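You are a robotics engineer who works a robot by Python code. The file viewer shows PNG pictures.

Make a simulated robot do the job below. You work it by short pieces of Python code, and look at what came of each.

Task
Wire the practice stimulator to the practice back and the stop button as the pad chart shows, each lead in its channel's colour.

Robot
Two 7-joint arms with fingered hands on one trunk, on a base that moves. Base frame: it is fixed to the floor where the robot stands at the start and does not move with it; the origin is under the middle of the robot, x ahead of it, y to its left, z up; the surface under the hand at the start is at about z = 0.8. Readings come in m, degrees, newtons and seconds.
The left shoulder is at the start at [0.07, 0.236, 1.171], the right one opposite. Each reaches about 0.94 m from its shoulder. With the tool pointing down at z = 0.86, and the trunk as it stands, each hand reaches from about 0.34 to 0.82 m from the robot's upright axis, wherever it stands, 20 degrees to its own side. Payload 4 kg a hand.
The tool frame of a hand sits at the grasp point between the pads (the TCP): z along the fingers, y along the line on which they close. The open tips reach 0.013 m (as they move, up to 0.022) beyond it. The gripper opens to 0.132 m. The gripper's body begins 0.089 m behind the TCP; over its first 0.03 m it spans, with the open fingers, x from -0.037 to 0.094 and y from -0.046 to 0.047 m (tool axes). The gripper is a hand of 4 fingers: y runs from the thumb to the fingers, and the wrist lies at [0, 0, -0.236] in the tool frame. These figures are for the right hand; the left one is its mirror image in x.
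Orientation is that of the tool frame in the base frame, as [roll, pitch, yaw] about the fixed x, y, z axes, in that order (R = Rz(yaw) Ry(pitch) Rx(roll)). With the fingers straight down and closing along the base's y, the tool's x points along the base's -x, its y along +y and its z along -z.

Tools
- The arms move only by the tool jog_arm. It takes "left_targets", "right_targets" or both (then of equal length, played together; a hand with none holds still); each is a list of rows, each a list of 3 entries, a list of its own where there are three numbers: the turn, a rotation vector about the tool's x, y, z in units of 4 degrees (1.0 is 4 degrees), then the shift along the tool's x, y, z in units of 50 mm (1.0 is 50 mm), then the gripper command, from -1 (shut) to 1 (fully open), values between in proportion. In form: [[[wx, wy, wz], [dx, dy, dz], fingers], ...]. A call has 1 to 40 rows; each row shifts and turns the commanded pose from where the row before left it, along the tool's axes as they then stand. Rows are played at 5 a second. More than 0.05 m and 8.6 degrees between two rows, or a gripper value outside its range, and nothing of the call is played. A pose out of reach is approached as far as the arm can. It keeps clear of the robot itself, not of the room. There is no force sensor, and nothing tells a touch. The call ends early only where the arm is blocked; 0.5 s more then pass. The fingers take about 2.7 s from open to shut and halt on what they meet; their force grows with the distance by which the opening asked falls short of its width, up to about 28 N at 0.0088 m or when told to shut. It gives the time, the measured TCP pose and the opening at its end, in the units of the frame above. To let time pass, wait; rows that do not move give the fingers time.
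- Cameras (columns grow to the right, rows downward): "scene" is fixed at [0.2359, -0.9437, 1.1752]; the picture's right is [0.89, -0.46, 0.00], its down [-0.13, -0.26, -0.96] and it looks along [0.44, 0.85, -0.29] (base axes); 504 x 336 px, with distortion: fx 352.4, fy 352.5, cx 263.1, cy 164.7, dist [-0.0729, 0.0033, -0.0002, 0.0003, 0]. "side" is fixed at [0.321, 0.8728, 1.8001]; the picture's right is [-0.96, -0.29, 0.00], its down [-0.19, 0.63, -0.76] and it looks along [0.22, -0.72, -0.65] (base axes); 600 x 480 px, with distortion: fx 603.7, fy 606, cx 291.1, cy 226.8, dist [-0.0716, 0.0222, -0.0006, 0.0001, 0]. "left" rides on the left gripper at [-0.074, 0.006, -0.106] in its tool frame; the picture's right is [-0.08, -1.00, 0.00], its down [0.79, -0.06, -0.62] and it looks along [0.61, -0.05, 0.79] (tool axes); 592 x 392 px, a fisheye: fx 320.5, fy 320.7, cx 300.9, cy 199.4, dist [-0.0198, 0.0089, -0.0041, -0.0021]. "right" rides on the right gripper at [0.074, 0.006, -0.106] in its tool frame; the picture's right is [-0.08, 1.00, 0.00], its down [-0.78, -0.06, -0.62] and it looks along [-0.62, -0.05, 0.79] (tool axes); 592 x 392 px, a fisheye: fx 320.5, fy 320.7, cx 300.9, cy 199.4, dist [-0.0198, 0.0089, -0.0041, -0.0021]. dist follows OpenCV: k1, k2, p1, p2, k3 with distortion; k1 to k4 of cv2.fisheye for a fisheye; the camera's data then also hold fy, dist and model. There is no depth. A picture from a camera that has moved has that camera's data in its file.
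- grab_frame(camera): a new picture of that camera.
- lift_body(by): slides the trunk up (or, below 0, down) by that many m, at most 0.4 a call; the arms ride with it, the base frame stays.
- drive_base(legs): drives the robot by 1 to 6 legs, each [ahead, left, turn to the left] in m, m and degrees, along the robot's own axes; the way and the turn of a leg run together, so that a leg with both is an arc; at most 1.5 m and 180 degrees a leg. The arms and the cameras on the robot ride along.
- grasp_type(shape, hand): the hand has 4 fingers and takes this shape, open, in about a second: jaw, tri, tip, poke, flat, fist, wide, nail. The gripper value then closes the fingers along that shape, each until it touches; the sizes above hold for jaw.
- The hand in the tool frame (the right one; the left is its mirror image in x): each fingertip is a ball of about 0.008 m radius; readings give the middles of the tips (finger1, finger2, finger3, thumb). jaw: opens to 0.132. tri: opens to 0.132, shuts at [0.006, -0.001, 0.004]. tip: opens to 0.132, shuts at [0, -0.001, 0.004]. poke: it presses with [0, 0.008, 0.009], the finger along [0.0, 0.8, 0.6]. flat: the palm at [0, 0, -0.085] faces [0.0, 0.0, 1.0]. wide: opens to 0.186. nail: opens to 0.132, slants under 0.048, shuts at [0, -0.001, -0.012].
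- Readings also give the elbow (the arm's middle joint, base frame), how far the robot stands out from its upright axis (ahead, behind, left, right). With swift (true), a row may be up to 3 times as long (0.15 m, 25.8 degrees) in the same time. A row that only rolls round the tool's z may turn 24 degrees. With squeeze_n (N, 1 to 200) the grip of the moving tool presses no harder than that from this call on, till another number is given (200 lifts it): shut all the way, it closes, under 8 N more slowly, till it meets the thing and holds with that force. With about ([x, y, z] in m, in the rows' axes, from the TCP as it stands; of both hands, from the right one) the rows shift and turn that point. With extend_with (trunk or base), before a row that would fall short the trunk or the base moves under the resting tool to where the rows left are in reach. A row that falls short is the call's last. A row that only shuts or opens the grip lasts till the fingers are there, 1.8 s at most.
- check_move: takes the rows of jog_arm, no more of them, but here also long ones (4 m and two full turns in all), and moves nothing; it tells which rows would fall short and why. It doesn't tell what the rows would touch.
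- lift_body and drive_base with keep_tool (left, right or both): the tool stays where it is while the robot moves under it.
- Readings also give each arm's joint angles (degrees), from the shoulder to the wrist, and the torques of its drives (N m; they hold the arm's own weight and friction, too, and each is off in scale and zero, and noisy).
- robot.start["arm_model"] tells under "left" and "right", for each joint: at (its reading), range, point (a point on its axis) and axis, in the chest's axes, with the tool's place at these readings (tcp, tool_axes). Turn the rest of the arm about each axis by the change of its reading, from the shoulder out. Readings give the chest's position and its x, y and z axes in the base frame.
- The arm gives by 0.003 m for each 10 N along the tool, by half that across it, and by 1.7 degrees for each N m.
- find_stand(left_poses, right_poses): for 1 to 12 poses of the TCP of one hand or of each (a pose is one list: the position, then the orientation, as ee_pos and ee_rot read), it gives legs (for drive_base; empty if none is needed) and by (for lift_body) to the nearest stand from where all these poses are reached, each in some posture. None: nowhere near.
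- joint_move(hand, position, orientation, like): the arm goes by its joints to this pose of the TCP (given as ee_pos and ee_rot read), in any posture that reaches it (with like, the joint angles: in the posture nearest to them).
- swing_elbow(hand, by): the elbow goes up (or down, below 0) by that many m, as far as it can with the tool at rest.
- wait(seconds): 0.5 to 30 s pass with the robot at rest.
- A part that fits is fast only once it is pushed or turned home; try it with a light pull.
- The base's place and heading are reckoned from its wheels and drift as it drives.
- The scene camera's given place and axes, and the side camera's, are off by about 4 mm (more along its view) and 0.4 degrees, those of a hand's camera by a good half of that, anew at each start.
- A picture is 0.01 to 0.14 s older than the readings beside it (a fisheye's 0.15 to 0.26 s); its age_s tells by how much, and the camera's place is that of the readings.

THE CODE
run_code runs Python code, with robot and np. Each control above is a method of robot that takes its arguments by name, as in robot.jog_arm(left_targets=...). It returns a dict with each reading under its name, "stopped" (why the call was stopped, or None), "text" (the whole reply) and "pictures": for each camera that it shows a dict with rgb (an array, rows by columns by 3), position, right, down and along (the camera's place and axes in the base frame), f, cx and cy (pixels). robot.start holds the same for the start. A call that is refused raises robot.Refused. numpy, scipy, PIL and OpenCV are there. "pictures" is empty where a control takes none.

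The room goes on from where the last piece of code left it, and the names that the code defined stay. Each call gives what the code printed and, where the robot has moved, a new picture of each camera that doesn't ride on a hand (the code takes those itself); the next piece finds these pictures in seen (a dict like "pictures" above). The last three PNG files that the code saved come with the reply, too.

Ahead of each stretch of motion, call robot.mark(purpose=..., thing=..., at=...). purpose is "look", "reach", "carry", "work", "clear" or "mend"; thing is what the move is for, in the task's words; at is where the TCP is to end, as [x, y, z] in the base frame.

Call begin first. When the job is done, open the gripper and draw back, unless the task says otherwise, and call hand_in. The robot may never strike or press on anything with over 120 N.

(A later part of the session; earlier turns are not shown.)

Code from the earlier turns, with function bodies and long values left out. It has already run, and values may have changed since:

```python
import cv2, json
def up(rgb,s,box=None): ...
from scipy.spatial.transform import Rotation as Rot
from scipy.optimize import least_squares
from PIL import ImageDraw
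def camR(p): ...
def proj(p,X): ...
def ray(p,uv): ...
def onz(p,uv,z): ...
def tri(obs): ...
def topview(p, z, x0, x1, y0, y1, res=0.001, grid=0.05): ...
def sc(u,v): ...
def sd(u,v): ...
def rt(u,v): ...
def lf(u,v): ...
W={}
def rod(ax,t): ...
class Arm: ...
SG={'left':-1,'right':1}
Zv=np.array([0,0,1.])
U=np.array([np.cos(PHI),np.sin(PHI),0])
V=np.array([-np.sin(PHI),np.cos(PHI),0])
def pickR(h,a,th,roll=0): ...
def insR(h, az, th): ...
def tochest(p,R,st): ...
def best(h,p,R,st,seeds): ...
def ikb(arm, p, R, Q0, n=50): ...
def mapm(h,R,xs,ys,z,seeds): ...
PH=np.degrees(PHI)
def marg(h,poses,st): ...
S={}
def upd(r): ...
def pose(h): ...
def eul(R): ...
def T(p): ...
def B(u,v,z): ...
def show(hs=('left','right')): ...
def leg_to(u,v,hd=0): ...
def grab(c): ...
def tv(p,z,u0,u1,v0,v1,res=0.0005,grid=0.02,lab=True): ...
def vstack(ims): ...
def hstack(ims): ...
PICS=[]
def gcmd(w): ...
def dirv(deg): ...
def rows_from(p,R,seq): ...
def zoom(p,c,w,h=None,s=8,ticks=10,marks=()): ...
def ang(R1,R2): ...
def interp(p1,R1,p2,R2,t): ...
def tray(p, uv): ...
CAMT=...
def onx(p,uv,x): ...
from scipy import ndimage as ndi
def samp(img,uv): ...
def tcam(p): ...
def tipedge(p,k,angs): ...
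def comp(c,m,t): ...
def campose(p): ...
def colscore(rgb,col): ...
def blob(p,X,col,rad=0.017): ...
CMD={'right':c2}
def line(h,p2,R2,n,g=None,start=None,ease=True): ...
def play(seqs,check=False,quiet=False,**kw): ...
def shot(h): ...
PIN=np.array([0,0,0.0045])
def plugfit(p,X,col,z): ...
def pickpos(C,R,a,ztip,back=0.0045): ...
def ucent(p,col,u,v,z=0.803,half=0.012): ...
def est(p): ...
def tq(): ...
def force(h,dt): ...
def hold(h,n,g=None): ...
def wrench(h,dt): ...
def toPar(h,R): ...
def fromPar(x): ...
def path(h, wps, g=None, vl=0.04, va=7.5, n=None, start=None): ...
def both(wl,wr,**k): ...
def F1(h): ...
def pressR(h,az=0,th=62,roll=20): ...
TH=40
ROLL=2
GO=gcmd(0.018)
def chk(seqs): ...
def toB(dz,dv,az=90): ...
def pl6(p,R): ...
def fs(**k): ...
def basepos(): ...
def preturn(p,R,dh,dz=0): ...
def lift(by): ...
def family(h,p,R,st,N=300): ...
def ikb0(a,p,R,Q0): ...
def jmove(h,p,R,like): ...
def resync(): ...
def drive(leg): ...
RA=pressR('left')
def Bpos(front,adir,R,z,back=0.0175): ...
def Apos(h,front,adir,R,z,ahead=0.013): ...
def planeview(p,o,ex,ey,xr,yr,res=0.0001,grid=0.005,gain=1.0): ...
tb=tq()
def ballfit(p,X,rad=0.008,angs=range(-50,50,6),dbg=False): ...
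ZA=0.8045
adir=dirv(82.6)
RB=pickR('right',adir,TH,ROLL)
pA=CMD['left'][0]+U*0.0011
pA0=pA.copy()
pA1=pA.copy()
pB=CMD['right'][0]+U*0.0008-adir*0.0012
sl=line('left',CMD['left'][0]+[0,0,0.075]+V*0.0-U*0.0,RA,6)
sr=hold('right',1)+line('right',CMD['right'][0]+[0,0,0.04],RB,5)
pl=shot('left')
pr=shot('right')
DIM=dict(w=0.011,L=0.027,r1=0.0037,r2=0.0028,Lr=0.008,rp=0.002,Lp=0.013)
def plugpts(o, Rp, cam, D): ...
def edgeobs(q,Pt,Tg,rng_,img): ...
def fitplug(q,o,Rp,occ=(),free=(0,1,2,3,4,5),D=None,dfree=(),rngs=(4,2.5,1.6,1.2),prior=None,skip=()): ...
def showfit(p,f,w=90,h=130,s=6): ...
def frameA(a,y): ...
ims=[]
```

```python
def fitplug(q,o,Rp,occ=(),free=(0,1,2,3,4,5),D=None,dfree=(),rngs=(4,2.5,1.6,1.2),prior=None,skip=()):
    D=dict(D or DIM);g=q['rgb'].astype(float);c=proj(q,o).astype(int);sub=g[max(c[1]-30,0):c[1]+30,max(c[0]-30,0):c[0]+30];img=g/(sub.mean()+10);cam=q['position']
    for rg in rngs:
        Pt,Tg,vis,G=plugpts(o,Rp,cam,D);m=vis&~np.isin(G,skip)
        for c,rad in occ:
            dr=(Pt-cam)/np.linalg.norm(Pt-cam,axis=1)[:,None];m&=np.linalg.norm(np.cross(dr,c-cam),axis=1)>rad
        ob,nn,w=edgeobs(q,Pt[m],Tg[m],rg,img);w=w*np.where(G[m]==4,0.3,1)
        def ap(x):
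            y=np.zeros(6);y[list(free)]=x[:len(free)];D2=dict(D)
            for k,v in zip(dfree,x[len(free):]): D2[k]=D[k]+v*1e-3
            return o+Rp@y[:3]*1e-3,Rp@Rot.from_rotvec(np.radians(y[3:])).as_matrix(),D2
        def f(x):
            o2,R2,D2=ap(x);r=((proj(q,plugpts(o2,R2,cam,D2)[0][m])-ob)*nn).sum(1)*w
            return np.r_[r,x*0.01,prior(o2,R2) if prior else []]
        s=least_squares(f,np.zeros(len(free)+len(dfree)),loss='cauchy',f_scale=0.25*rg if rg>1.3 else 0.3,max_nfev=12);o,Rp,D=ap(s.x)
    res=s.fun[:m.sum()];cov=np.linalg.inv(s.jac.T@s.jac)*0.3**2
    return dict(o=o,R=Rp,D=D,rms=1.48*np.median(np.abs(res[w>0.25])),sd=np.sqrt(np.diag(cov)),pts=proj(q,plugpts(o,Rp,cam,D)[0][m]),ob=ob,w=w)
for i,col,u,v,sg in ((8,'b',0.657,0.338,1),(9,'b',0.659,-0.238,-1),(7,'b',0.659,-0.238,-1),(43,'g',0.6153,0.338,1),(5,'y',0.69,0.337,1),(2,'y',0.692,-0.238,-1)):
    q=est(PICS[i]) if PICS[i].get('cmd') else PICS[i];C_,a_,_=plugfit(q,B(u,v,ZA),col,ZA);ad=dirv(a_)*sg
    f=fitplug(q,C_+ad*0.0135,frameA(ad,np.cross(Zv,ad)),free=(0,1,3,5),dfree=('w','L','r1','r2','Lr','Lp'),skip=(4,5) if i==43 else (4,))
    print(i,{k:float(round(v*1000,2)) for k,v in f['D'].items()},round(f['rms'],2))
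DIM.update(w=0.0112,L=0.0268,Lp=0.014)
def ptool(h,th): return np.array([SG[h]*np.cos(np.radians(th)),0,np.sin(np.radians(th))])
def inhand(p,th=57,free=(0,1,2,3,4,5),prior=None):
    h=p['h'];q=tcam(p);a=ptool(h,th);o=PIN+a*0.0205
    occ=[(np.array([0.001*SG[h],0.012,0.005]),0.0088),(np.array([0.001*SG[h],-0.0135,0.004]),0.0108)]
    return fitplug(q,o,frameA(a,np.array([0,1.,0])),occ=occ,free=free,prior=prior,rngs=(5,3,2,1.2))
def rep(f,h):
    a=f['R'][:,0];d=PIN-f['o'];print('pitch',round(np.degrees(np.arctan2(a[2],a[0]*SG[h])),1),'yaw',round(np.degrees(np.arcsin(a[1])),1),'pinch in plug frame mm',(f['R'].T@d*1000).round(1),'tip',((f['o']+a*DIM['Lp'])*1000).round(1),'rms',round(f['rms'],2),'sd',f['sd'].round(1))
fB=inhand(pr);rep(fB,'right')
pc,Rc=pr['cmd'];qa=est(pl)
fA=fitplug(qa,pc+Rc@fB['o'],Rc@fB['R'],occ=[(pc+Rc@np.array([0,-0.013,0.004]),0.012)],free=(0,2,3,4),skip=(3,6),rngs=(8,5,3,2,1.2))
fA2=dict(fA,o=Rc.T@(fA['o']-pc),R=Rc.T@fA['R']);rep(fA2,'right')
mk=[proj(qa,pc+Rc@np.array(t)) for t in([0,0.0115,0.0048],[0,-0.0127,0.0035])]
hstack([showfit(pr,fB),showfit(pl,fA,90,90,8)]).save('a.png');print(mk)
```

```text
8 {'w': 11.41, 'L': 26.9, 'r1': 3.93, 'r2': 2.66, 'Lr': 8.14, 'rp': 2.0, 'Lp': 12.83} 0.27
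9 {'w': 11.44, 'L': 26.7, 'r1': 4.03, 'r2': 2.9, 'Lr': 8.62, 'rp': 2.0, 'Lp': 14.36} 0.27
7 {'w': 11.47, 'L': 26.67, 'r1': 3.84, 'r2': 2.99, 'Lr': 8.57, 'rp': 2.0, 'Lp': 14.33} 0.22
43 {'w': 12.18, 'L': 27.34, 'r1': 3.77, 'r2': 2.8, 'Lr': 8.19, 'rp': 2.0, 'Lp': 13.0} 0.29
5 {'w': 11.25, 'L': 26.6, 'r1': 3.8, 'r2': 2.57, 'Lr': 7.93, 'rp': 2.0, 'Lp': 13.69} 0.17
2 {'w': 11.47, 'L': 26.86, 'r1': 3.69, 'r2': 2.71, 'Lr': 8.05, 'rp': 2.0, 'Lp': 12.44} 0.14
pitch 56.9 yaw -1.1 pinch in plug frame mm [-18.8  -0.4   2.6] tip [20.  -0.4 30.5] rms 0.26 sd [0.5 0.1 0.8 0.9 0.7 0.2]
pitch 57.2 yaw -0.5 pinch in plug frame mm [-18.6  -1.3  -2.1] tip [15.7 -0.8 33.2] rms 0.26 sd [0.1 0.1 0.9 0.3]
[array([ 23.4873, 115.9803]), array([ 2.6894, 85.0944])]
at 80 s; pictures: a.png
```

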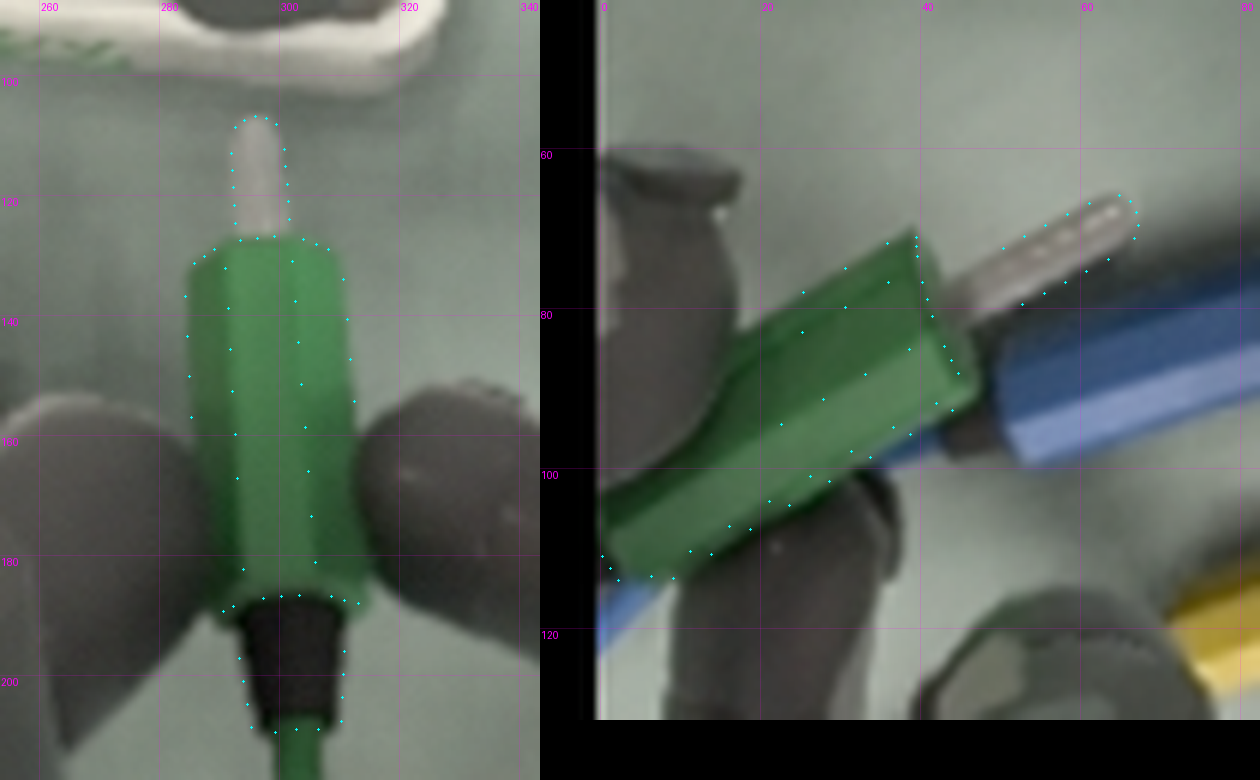

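```python
OFF3=-0.0019
def prior3(o,R): return [((R.T@(PIN-o))[2]-OFF3)*1000*10]
def inhand2(p,th=57):
    f=inhand(p,th);h=p['h']
    # slide along the line of sight to the known depth, keeping the direction
    cam=CAMT[h]['position'];a=f['R'][:,0];tip=f['o']+a*(DIM['Lp']-DIM['rp']);e3=np.cross(a,[0,1,0])*SG[h]
    d=(tip-cam);k=((PIN-cam)@e3-OFF3)/(d@e3);f['tipc']=cam+d*k;f['a']=a;return f
fB=inhand2(pr);print(fB['tipc'],fB['a'])
def holdR(h,a,az):
    R=insR(h,PH+az,np.degrees(np.arctan2(a[2],a[0]*SG[h])));v=R@a;ax=np.cross(v,-Zv)
    return Rot.from_rotvec(ax/np.linalg.norm(ax)*np.arcsin(np.linalg.norm(ax))).as_matrix()@R
def tipto(f,R,X): return X+Zv*DIM['rp']-R@f['tipc']    # TCP that puts the pin's very tip at X
HELD={'right':fB}
RI=holdR('right',fB['a'],25);sock=B(0.880,-0.100,0.847)
pI=tipto(fB,RI,sock+[0,0,0.06])
xm=(toPar('right',CMD['right'][1])+toPar('right',RI))/2
sr=path('right',[(B(0.71,0.17,1.0),fromPar(xm)),(pI,RI)])
t=chk({'right':sr});print(len(sr),t)
if t.startswith('every'):
    r=play({'right':sr});print(S['right_fingertips']);pr=shot('right');f=inhand2(pr);rep(f,'right');print(f['tipc'])
    up(pr['rgb'],2).save('a.png')
```

```text
[ 0.0169 -0.0006  0.0339] [ 0.5465 -0.0198  0.8372]
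20 every row is in reach
right err mm [-2.1  0.5 -0.3] deg [-0.2  -0.38  0.21] w 0.0073 q [ 50.  76. -73. 109. -38. -27.  15.]
[[0.0233, 0.0836, 0.0012], [-0.0002, 0.0115, 0.0048], [-0.0232, 0.0834, 0.0009], [-0.0001, -0.0127, 0.0027]]
pitch 57.2 yaw -1.9 pinch in plug frame mm [-18.7  -0.5   3.1] tip [20.3 -0.7 30.3] rms 0.41 sd [0.5 0.1 0.8 0.9 0.8 0.2]
[ 0.0169 -0.0009  0.0343]
at 85 s; pictures: scene, side, a.png
```

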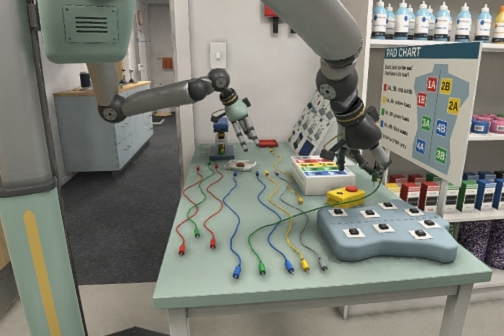

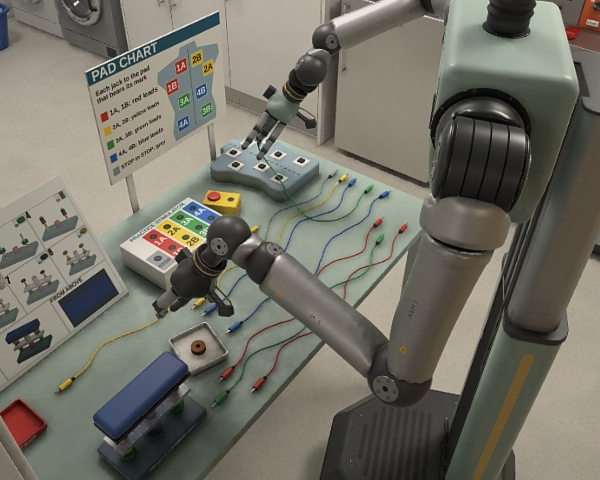

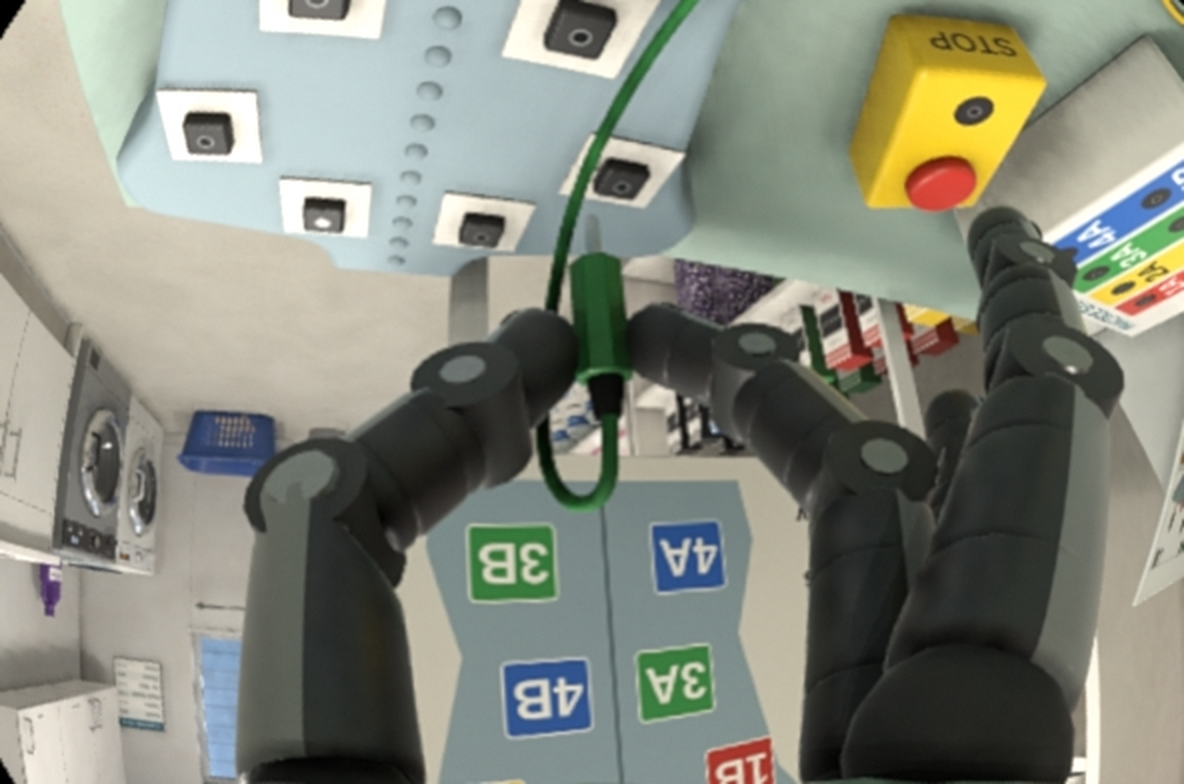

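```python
def ringfit(q,X,search=0.005,rad=0.0029,dbg=False):
    res=0.0001;n=int((search+0.0055)/res);g=np.arange(-n,n+1)*res;uu,vv=np.meshgrid(g,g,indexing='ij')
    im=samp(q['rgb'].astype(float).mean(2),proj(q,X+uu[...,None]*U+vv[...,None]*V))
    k=np.arange(-52,53)*res;rr=np.hypot(*np.meshgrid(k,k));tp=np.exp(-0.5*((rr-rad)/0.0005)**2).astype(np.float32);mask=(rr<0.0052).astype(np.float32)
    c=cv2.matchTemplate(im.astype(np.float32),tp,cv2.TM_CCOEFF_NORMED,mask=mask);c=np.nan_to_num(c,posinf=0,neginf=0)
    i,j=np.unravel_index(c.argmax(),c.shape);Y=X+g[i+52]*U+g[j+52]*V
    return Y,float(c.max())
def ringpts(q,Y,rad=0.0029): return list(proj(q,np.array([Y+rad*dirv(t) for t in range(0,360,45)])))
q1=est(pr);X0=onz(q1,(290,19),0.847);Y1,c=ringfit(q1,X0);print(T(Y1),c);uv1=proj(q1,Y1);p1=pr
HELD['right']=fB=f;RI=holdR('right',fB['a'],25)
r=play({'right':line('right',tipto(fB,RI,Y1+[0,0,0.02]),RI,4)});pr=shot('right');q2=est(pr)
Y2,c=ringfit(q2,Y1,0.008);print(T(Y2),c);uv2=proj(q2,Y2)
X,e=tri([(q1,uv1),(q2,uv2)]);print('tri',T(X),e);print('tri meas',T(tri([(p1,uv1),(pr,uv2)])[0]))
hstack([zoom(p1,uv1,60,40,10,marks=ringpts(q1,Y1)),zoom(pr,(296,130),170,200,4,20,marks=ringpts(q2,Y2))]).save('a.png')
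```

```text
[ 0.8741 -0.1027  0.847 ] 0.858250081539154
right err mm [-0.9  0.  -0.4] deg [-0.12 -0.3   0.29] w 0.0073 q [ 46.  75. -75. 106. -31. -26.  12.]
[ 0.8729 -0.1012  0.847 ] 0.6577304005622864
tri [ 0.8742 -0.1016  0.8462] [array([ 1.6, -0.3]), array([-1.8,  0.3])]
tri meas [ 0.8731 -0.1004  0.8447]
at 86 s; pictures: scene, side, a.png
```

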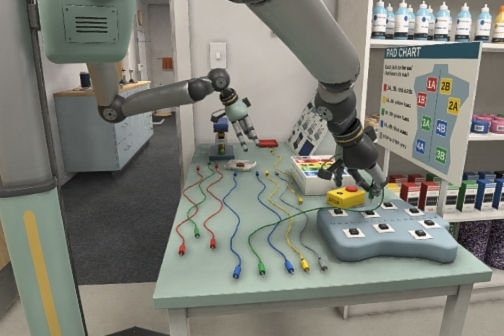

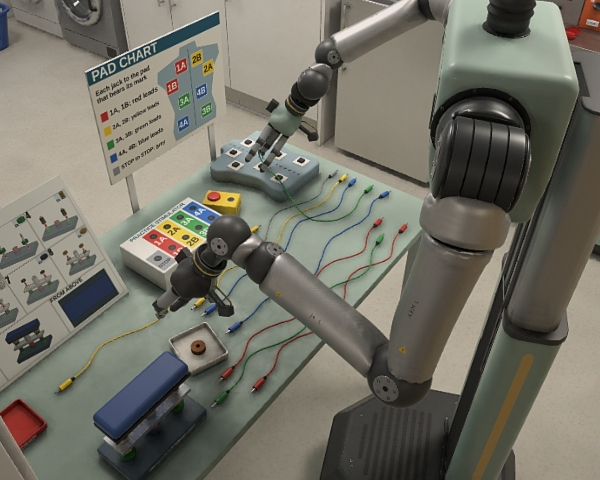

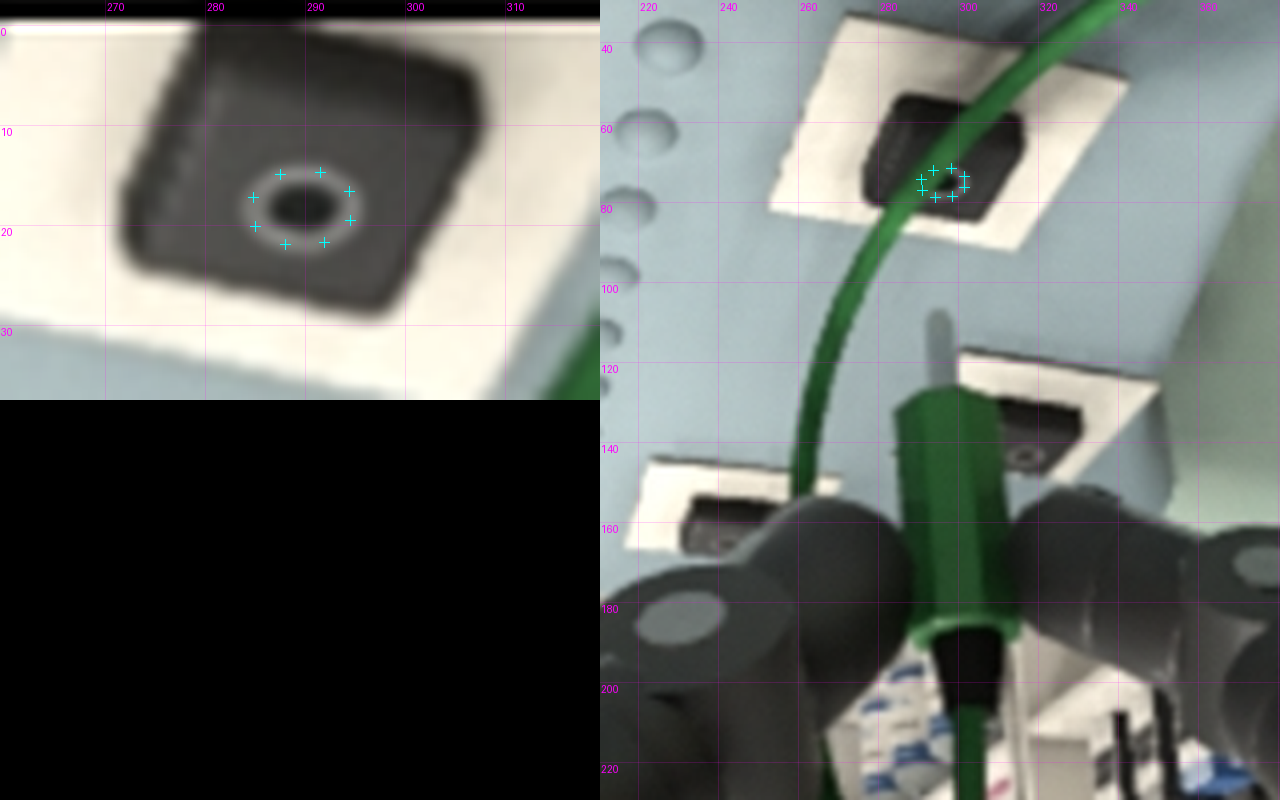

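```python
p2=pr
r=play({'right':line('right',tipto(fB,RI,(Y1+Y2)/2+[0,0,0.007]),RI,3)});pr=shot('right');q3=est(pr)
for k,px in dict(p1B=(311,93),p1A=(241,118),p2A=(103,70),pST=(487,55)).items():
    z=0.846 if k!='pST' else 0.833;Y=onz(q1,px,z);obs=[];o2=[]
    for p,q in((p1,q1),(p2,q2),(pr,q3)):
        Y_,c=ringfit(q,Y,0.004 if p is p1 else 0.006)
        if p is p1:Y=Y_
        print(k,p['i'],T(Y_),round(c,2),proj(q,Y_).round(1))
        if c>0.6: obs.append((q,proj(q,Y_)));o2.append((p,proj(q,Y_)))
    if len(obs)>1: X,e=tri(obs);print('  tri',T(X),e,T(tri(o2)[0]))
Y3,c=ringfit(q3,Y2,0.005);print(T(Y3),c)
hstack([zoom(pr,(296,110),110,120,7,10,marks=ringpts(q3,Y3)),up(pr['rgb'],1.4)]).save('a.png')
```

```text
right err mm [-0.2  0.9  0. ] deg [-0.12 -0.3   0.29] w 0.0073 q [ 45.  74. -76. 105. -30. -26.  10.]
p1B 49 [ 0.9384 -0.0632  0.846 ] 0.81 [310.4  93.2]
p1B 50 [ 0.9378 -0.0612  0.846 ] 0.69 [317.  143.5]
p1B 51 [ 0.933  -0.0672  0.846 ] 0.2 [312.2 156.1]
  tri [ 0.9364 -0.063   0.8472] [array([ 1.4, -0.2]), array([-1.4,  0.3])] [ 0.9388 -0.0602  0.8437]
p1A 49 [ 0.985  -0.1066  0.846 ] 0.54 [240.2 118.2]
p1A 50 [ 0.9802 -0.1094  0.846 ] 0.33 [237.8 163.3]
p1A 51 [ 0.9836 -0.1102  0.846 ] 0.33 [234.8 180.6]
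p2A 49 [ 0.9402 -0.2169  0.846 ] 0.82 [102.2  70.6]
p2A 50 [ 0.9377 -0.2144  0.846 ] 0.81 [ 93.9 124. ]
p2A 51 [ 0.9405 -0.2165  0.846 ] 0.72 [ 86.7 144.2]
  tri [ 0.9408 -0.2164  0.8451] [array([ 1.1, -0.3]), array([-1.6,  1.3]), array([ 0.5, -1. ])] [ 0.9299 -0.2114  0.8507]
pST 49 [0.8522 0.0525 0.833 ] 0.81 [486.7  55.6]
pST 50 [0.852  0.0557 0.833 ] 0.7 [502. 100.]
pST 51 [0.857  0.0488 0.833 ] 0.26 [497.3 115.7]
  tri [0.8486 0.0461 0.8385] [array([ 0.9, -0.3]), array([-0.9,  0.3])] [0.8516 0.0561 0.8319]
[ 0.8734 -0.102   0.847 ] 0.6908875107765198
at 87 s; pictures: scene, side, a.png
```

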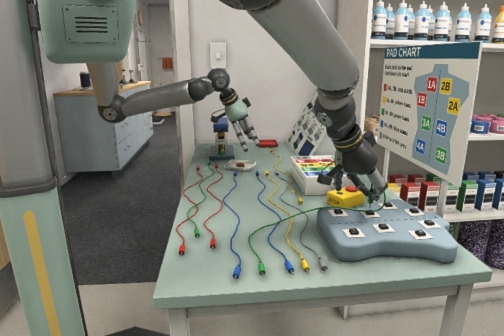

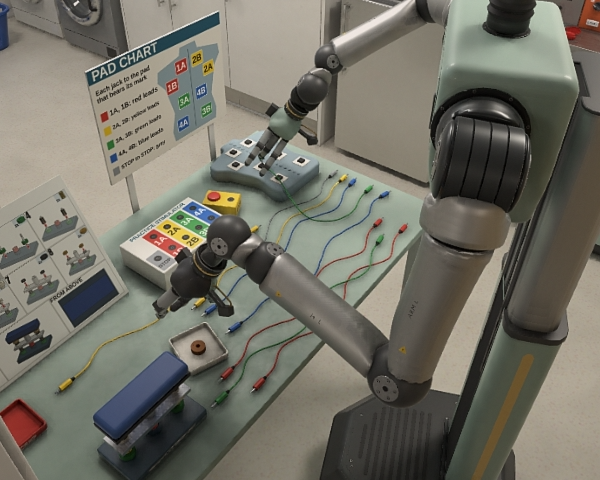

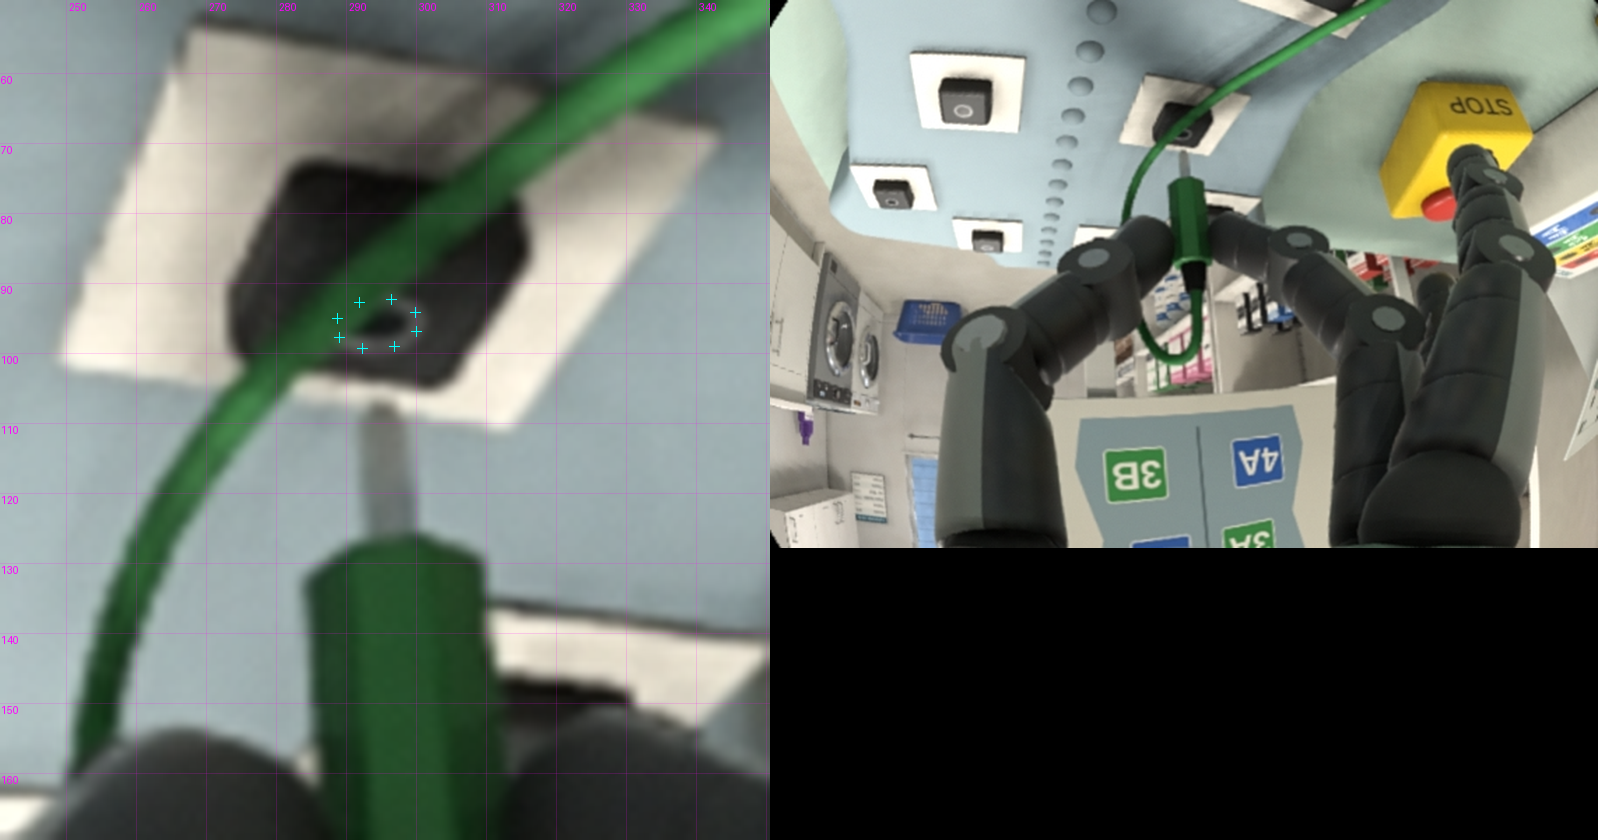

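```python
ZP=0.846;H=onz(q3,proj(q3,Y3),ZP);print('hole',T(H))
cp=np.array([onz(q3,u,ZP+0.0018) for u in((277,100),(283,93.5),(290,88),(298,82.5),(306,77))]);print((T(cp-H)*1000).round(1),np.linalg.norm((cp-H)[:,:2],axis=1))
robot.mark(purpose='work',thing='green lead into pad 3A',at=tipto(fB,RI,H-[0,0,0.014]).round(3).tolist())
ims=[]
for k,dz in enumerate((0.002,-0.0005,-0.003)):
    r=play({'right':line('right',tipto(fB,RI,H+[0,0,dz]),RI,2 if k==0 else 1)},quiet=True);t2=tq()
    if k==0: tb=t2
    F=force('right',t2['right']-tb['right']);p=shot('right');print(dz,F,(T(pose('right')[0]-CMD['right'][0])*1000).round(1));ims.append(zoom(p,(296,125),56,90,9,10))
    if F[2]>3: break
hstack(ims).save('a.png')
```

```text
hole [ 0.8745 -0.1015  0.846 ]
[[  3.1  -8.    1.8]
 [ -2.5  -6.8   1.8]
 [ -7.3  -5.    1.8]
 [-12.1  -2.8   1.8]
 [-16.7  -0.8   1.8]] [0.0085 0.0072 0.0088 0.0124 0.0167]
0.002 [0. 0. 0.] [-0.7 -0.5  0. ]
-0.0005 [ 2.8  1.9 -2.8] [-0.1  0.6  0. ]
-0.003 [ 3.2  1.9 -1.2] [-0.5  0.6  2. ]
at 89 s; pictures: scene, side, a.png
```

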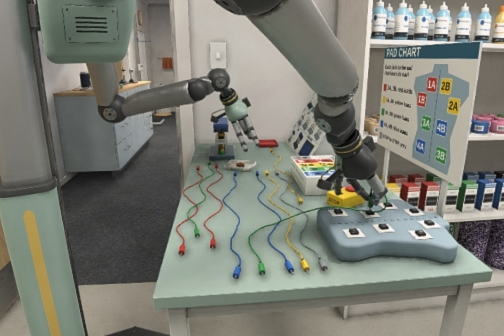

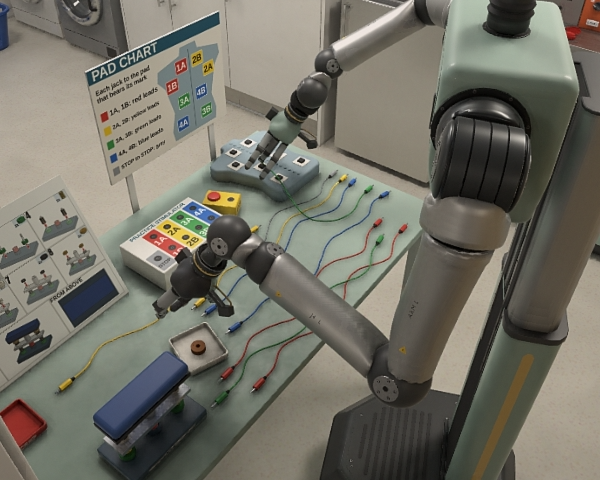

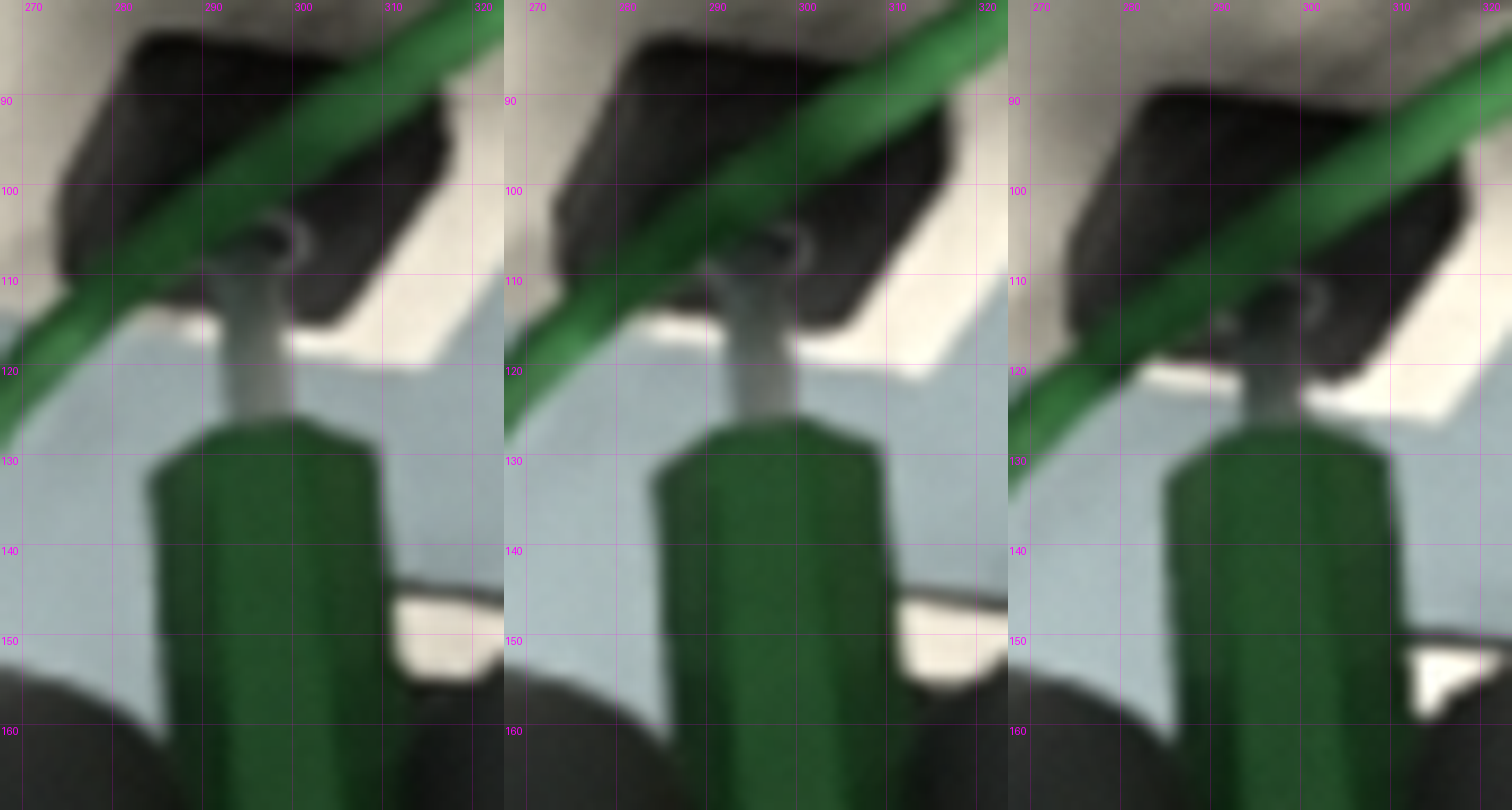

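```python
tb=tq();ims=[]
for k,dz in enumerate((-0.008,-0.012,-0.0145,-0.016)):
    r=play({'right':line('right',tipto(fB,RI,H+[0,0,dz]),RI,2 if k==0 else 1)},quiet=True);t2=tq()
    F=force('right',t2['right']-tb['right']);p=shot('right');print(dz,F,(T(pose('right')[0]-CMD['right'][0])*1000).round(1),S['right_grip_width']);ims.append(zoom(p,(298,150),64,120,6,10))
    if F[2]>9: break
hstack(ims).save('a.png')
```

```text
-0.008 [-0.6 -0.7  1.7] [0.7 0.5 2.4] 0.008
-0.012 [-2.3 -0.8  6.5] [-0.2  0.   3.9] 0.0076
-0.0145 [-1.8 -0.8  9. ] [-0.2  1.1  5. ] 0.0078
-0.016 [-0.7 -0.1  9.3] [-0.6  1.   5.2] 0.0078
at 91 s; pictures: scene, side, a.png
```

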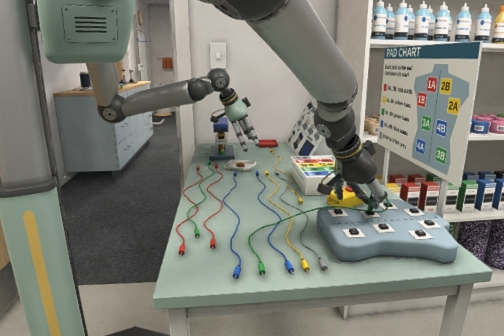

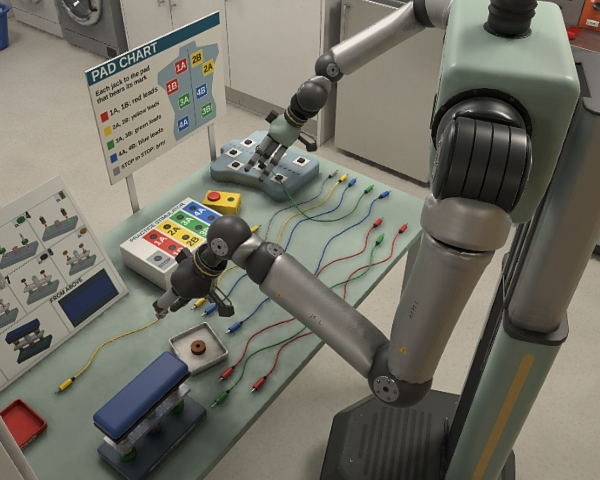

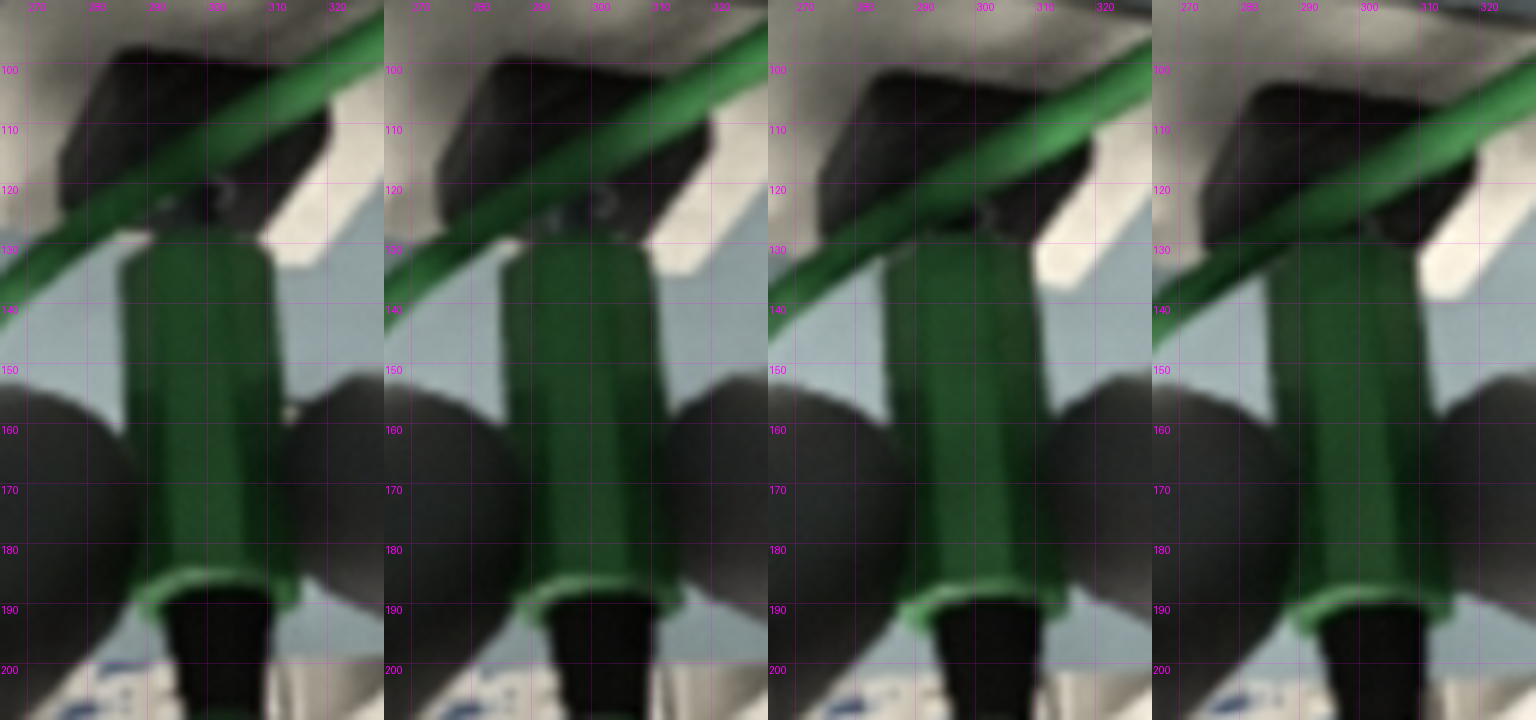

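```python
ims=[]
for k,dz in enumerate((-0.018,-0.0195,-0.021)):
    r=play({'right':line('right',tipto(fB,RI,H+[0,0,dz]),RI,1)},quiet=True,squeeze_n=14);t2=tq()
    F=force('right',t2['right']-tb['right']);p=shot('right');print(dz,F,(T(pose('right')[0]-CMD['right'][0])*1000).round(1),S['right_grip_width']);ims.append(zoom(p,(298,150),64,120,6,10))
    if F[2]>14: break
hstack(ims).save('a.png')
```

```text
-0.018 [-0.2  0.1  8.5] [1.1 3.2 6.1] 0.0084
-0.0195 [-1.3 -0.6 11.7] [0.1 1.3 6.7] 0.0084
-0.021 [-0.3  0.2 10.2] [1.2 0.6 5.7] 0.0084
at 93 s; pictures: scene, side, a.png
```

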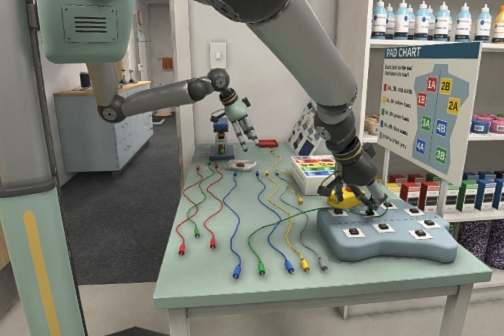

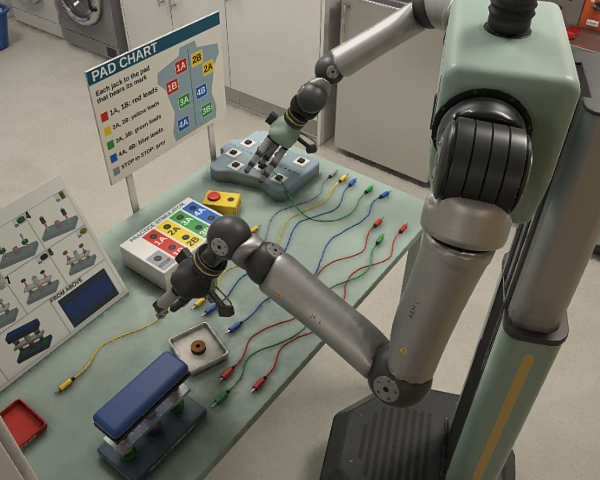

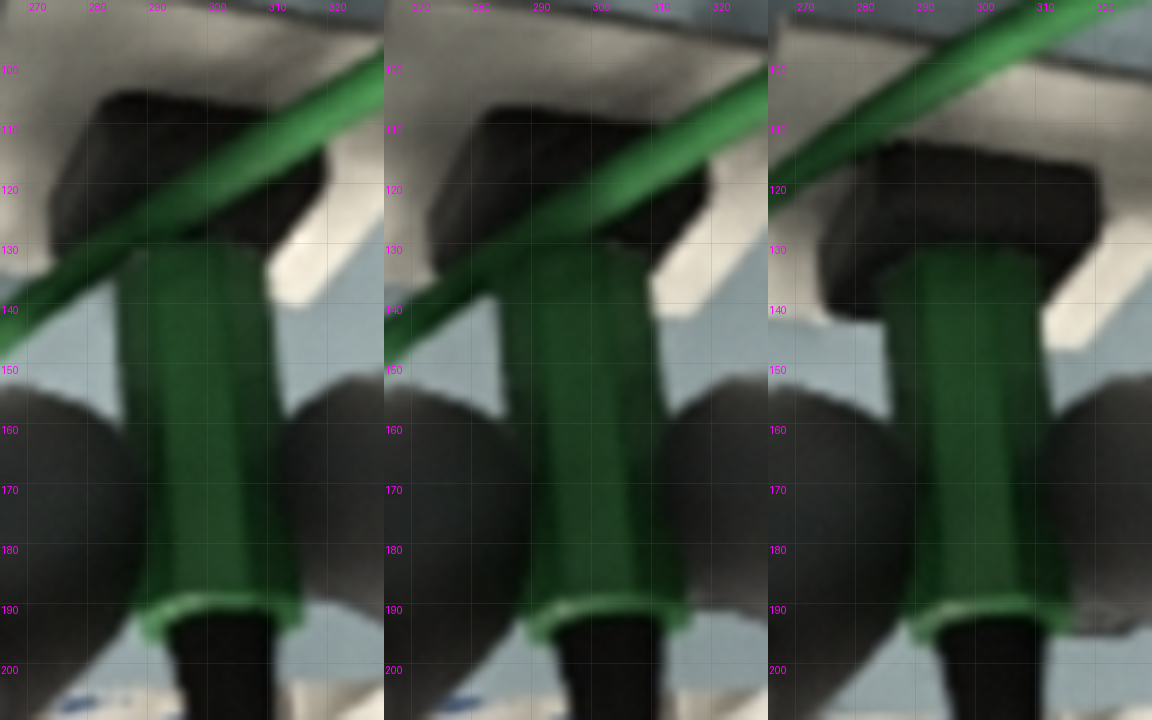

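```python
ims=[]
for k,dz in enumerate((-0.0225,-0.0155,-0.013)):
    r=play({'right':line('right',tipto(fB,RI,H+[0,0,dz]),RI,2 if k==1 else 1)},quiet=True);t2=tq()
    F=force('right',t2['right']-tb['right']);p=shot('right');print(dz,F,(T(pose('right')[0]-CMD['right'][0])*1000).round(1),S['right_grip_width']);ims.append(zoom(p,(298,150),64,120,6,10))
hstack(ims).save('a.png')
```

```text
-0.0225 [ 0.4  0.2 12.4] [1.2 0.7 7.1] 0.0085
-0.0155 [ 1.   1.9 -0.3] [1.  1.8 0.2] 0.0084
-0.013 [ 0.5  1.1 -1.7] [-0.7  0.9 -0.6] 0.0077
at 95 s; pictures: scene, side, a.png
```

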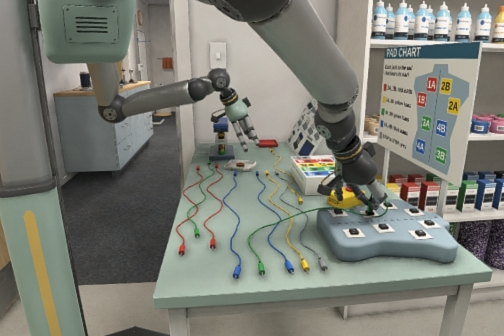

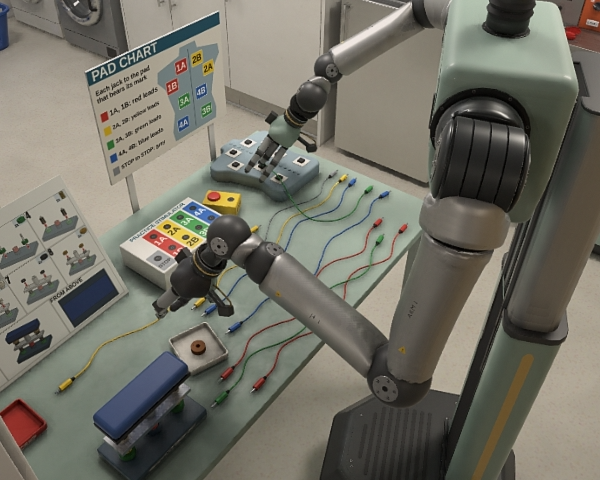

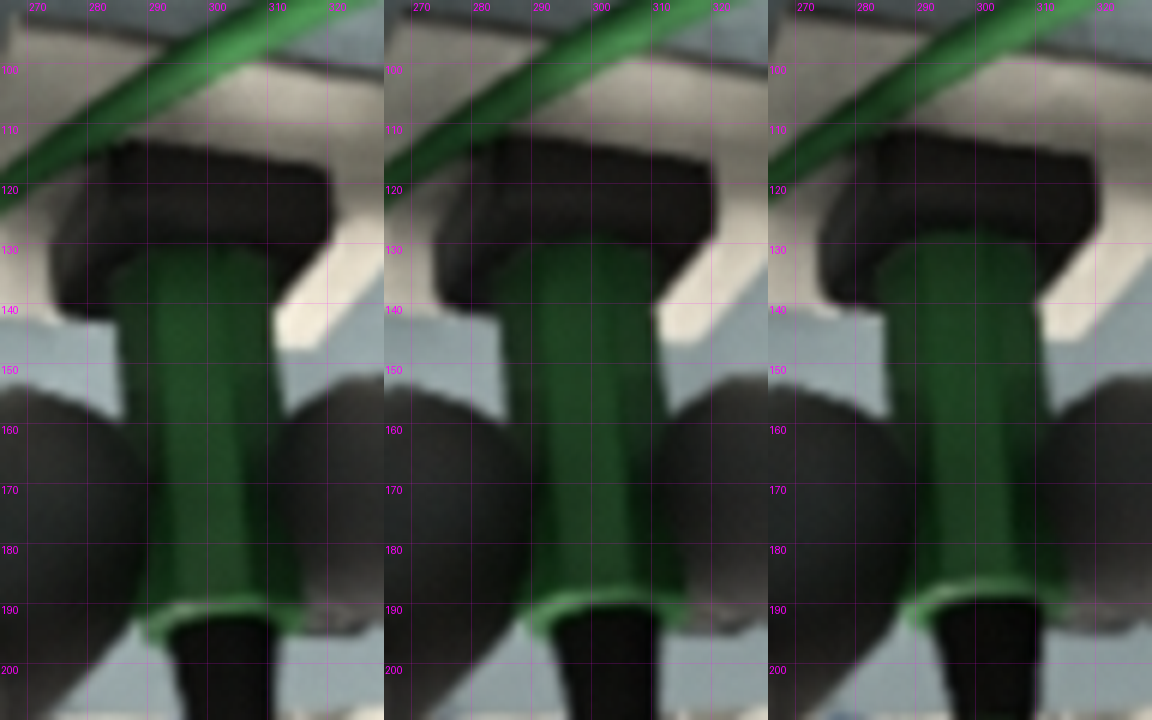

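```python
robot.mark(purpose='clear',thing='green lead',at=(CMD['right'][0]+[0,0,0.08]).round(3).tolist())
p0,R0=CMD['right'];back=-R0[:,2]*0.5+Zv*0.5
r=play({'right':[(p0-[0,0,0.0012],R0,gcmd(0.021))]*2+line('right',p0+back*0.05,R0,3,gcmd(0.021),ease=False)},quiet=True)
pr=shot('right');up(pr['rgb'],1.6).save('a.png')
robot.mark(purpose='reach',thing='green lead',at=B(0.604,-0.234,0.812).round(3).tolist())
RBl=pickR('left',-V,TH,ROLL);RAr=pressR('right');DH=-46
pB,RB0=preturn(B(0.604,-0.225,0.93)-RBl@PIN,RBl,DH);pA,RA0=preturn(B(0.604,-0.29,0.945)-RAr@F1('right'),RAr,DH)
sr=path('right',[(p0+back*0.1+V*0.02,R0),(pA,RA0)],g=GO);t=chk({'right':sr});print(len(sr),t,T(pA),T(pB))
```

```text
8 every row is in reach [0.8072 0.0501 0.9801] [0.6712 0.1451 0.9334]
at 96 s; pictures: scene, side, a.png
```

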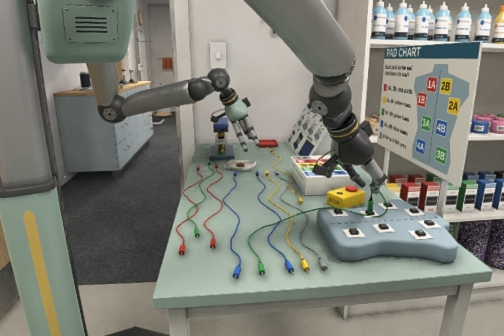

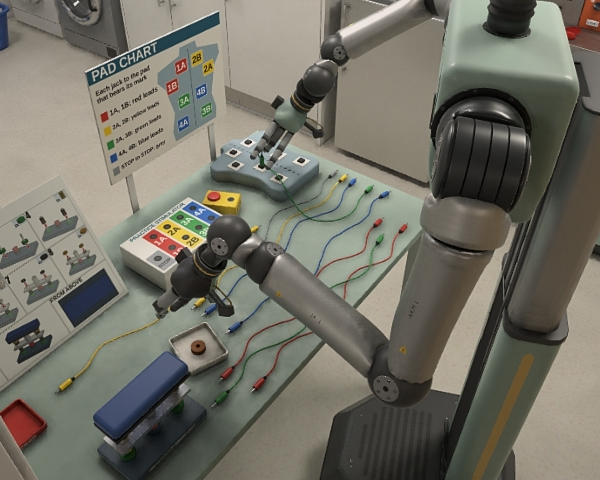

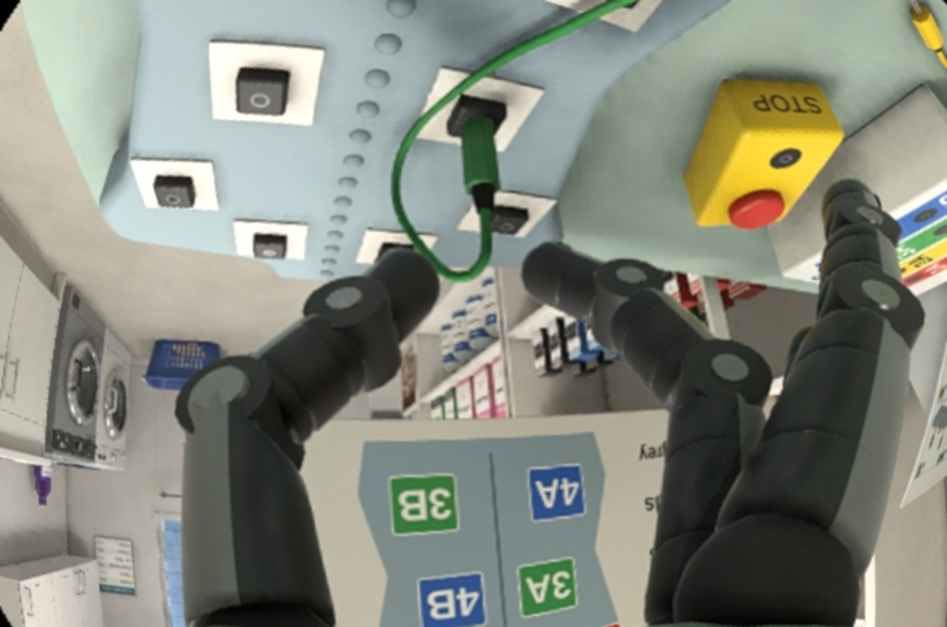

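```python
seq={'right':sr}
r=play(seq,squeeze_n=10)
jmove('left',pB,RB0,[39,24,-69,97,-40,-33,143])
drive([0,0,DH]);show()
pl=shot('left');pr=shot('right');hstack([up(pl['rgb'],1.4),up(pr['rgb'],1.4)]).save('a.png')
```

```text
right err mm [-0.6  0.3  0.5] deg [ 0.2  -0.02  0.01] w 0.0176 q [ 66.  50. -80. 117. -77. -51.  31.]
left jm err [-0.2 -0.4 -0.3] 0.22 [ 39.  25. -63. 108. -52. -38. 153.]
resync [  0.2 -10.6  -0.3] [0.09 0.07]
base [0.2005 0.0511 0.    ] -24.200000000000003
left uvz [ 0.5928 -0.2319  0.9339] rot [177.1, 39.9, 66.3] w 0.0175 q [39.1, 25.4, -63.4, 107.5, -52.3, -38.1, 153.1]
right uvz [ 0.6155 -0.3969  0.9791] rot [-157.6, 26.3, 168.5] w 0.0176 q [65.7, 49.5, -80.0, 117.2, -77.2, -50.7, 31.3]
t 107.3 base [0.2057, -0.0224, -44.7] chest [0.2051 0.0425 1.3607]
at 107 s; pictures: scene, side, a.png
```

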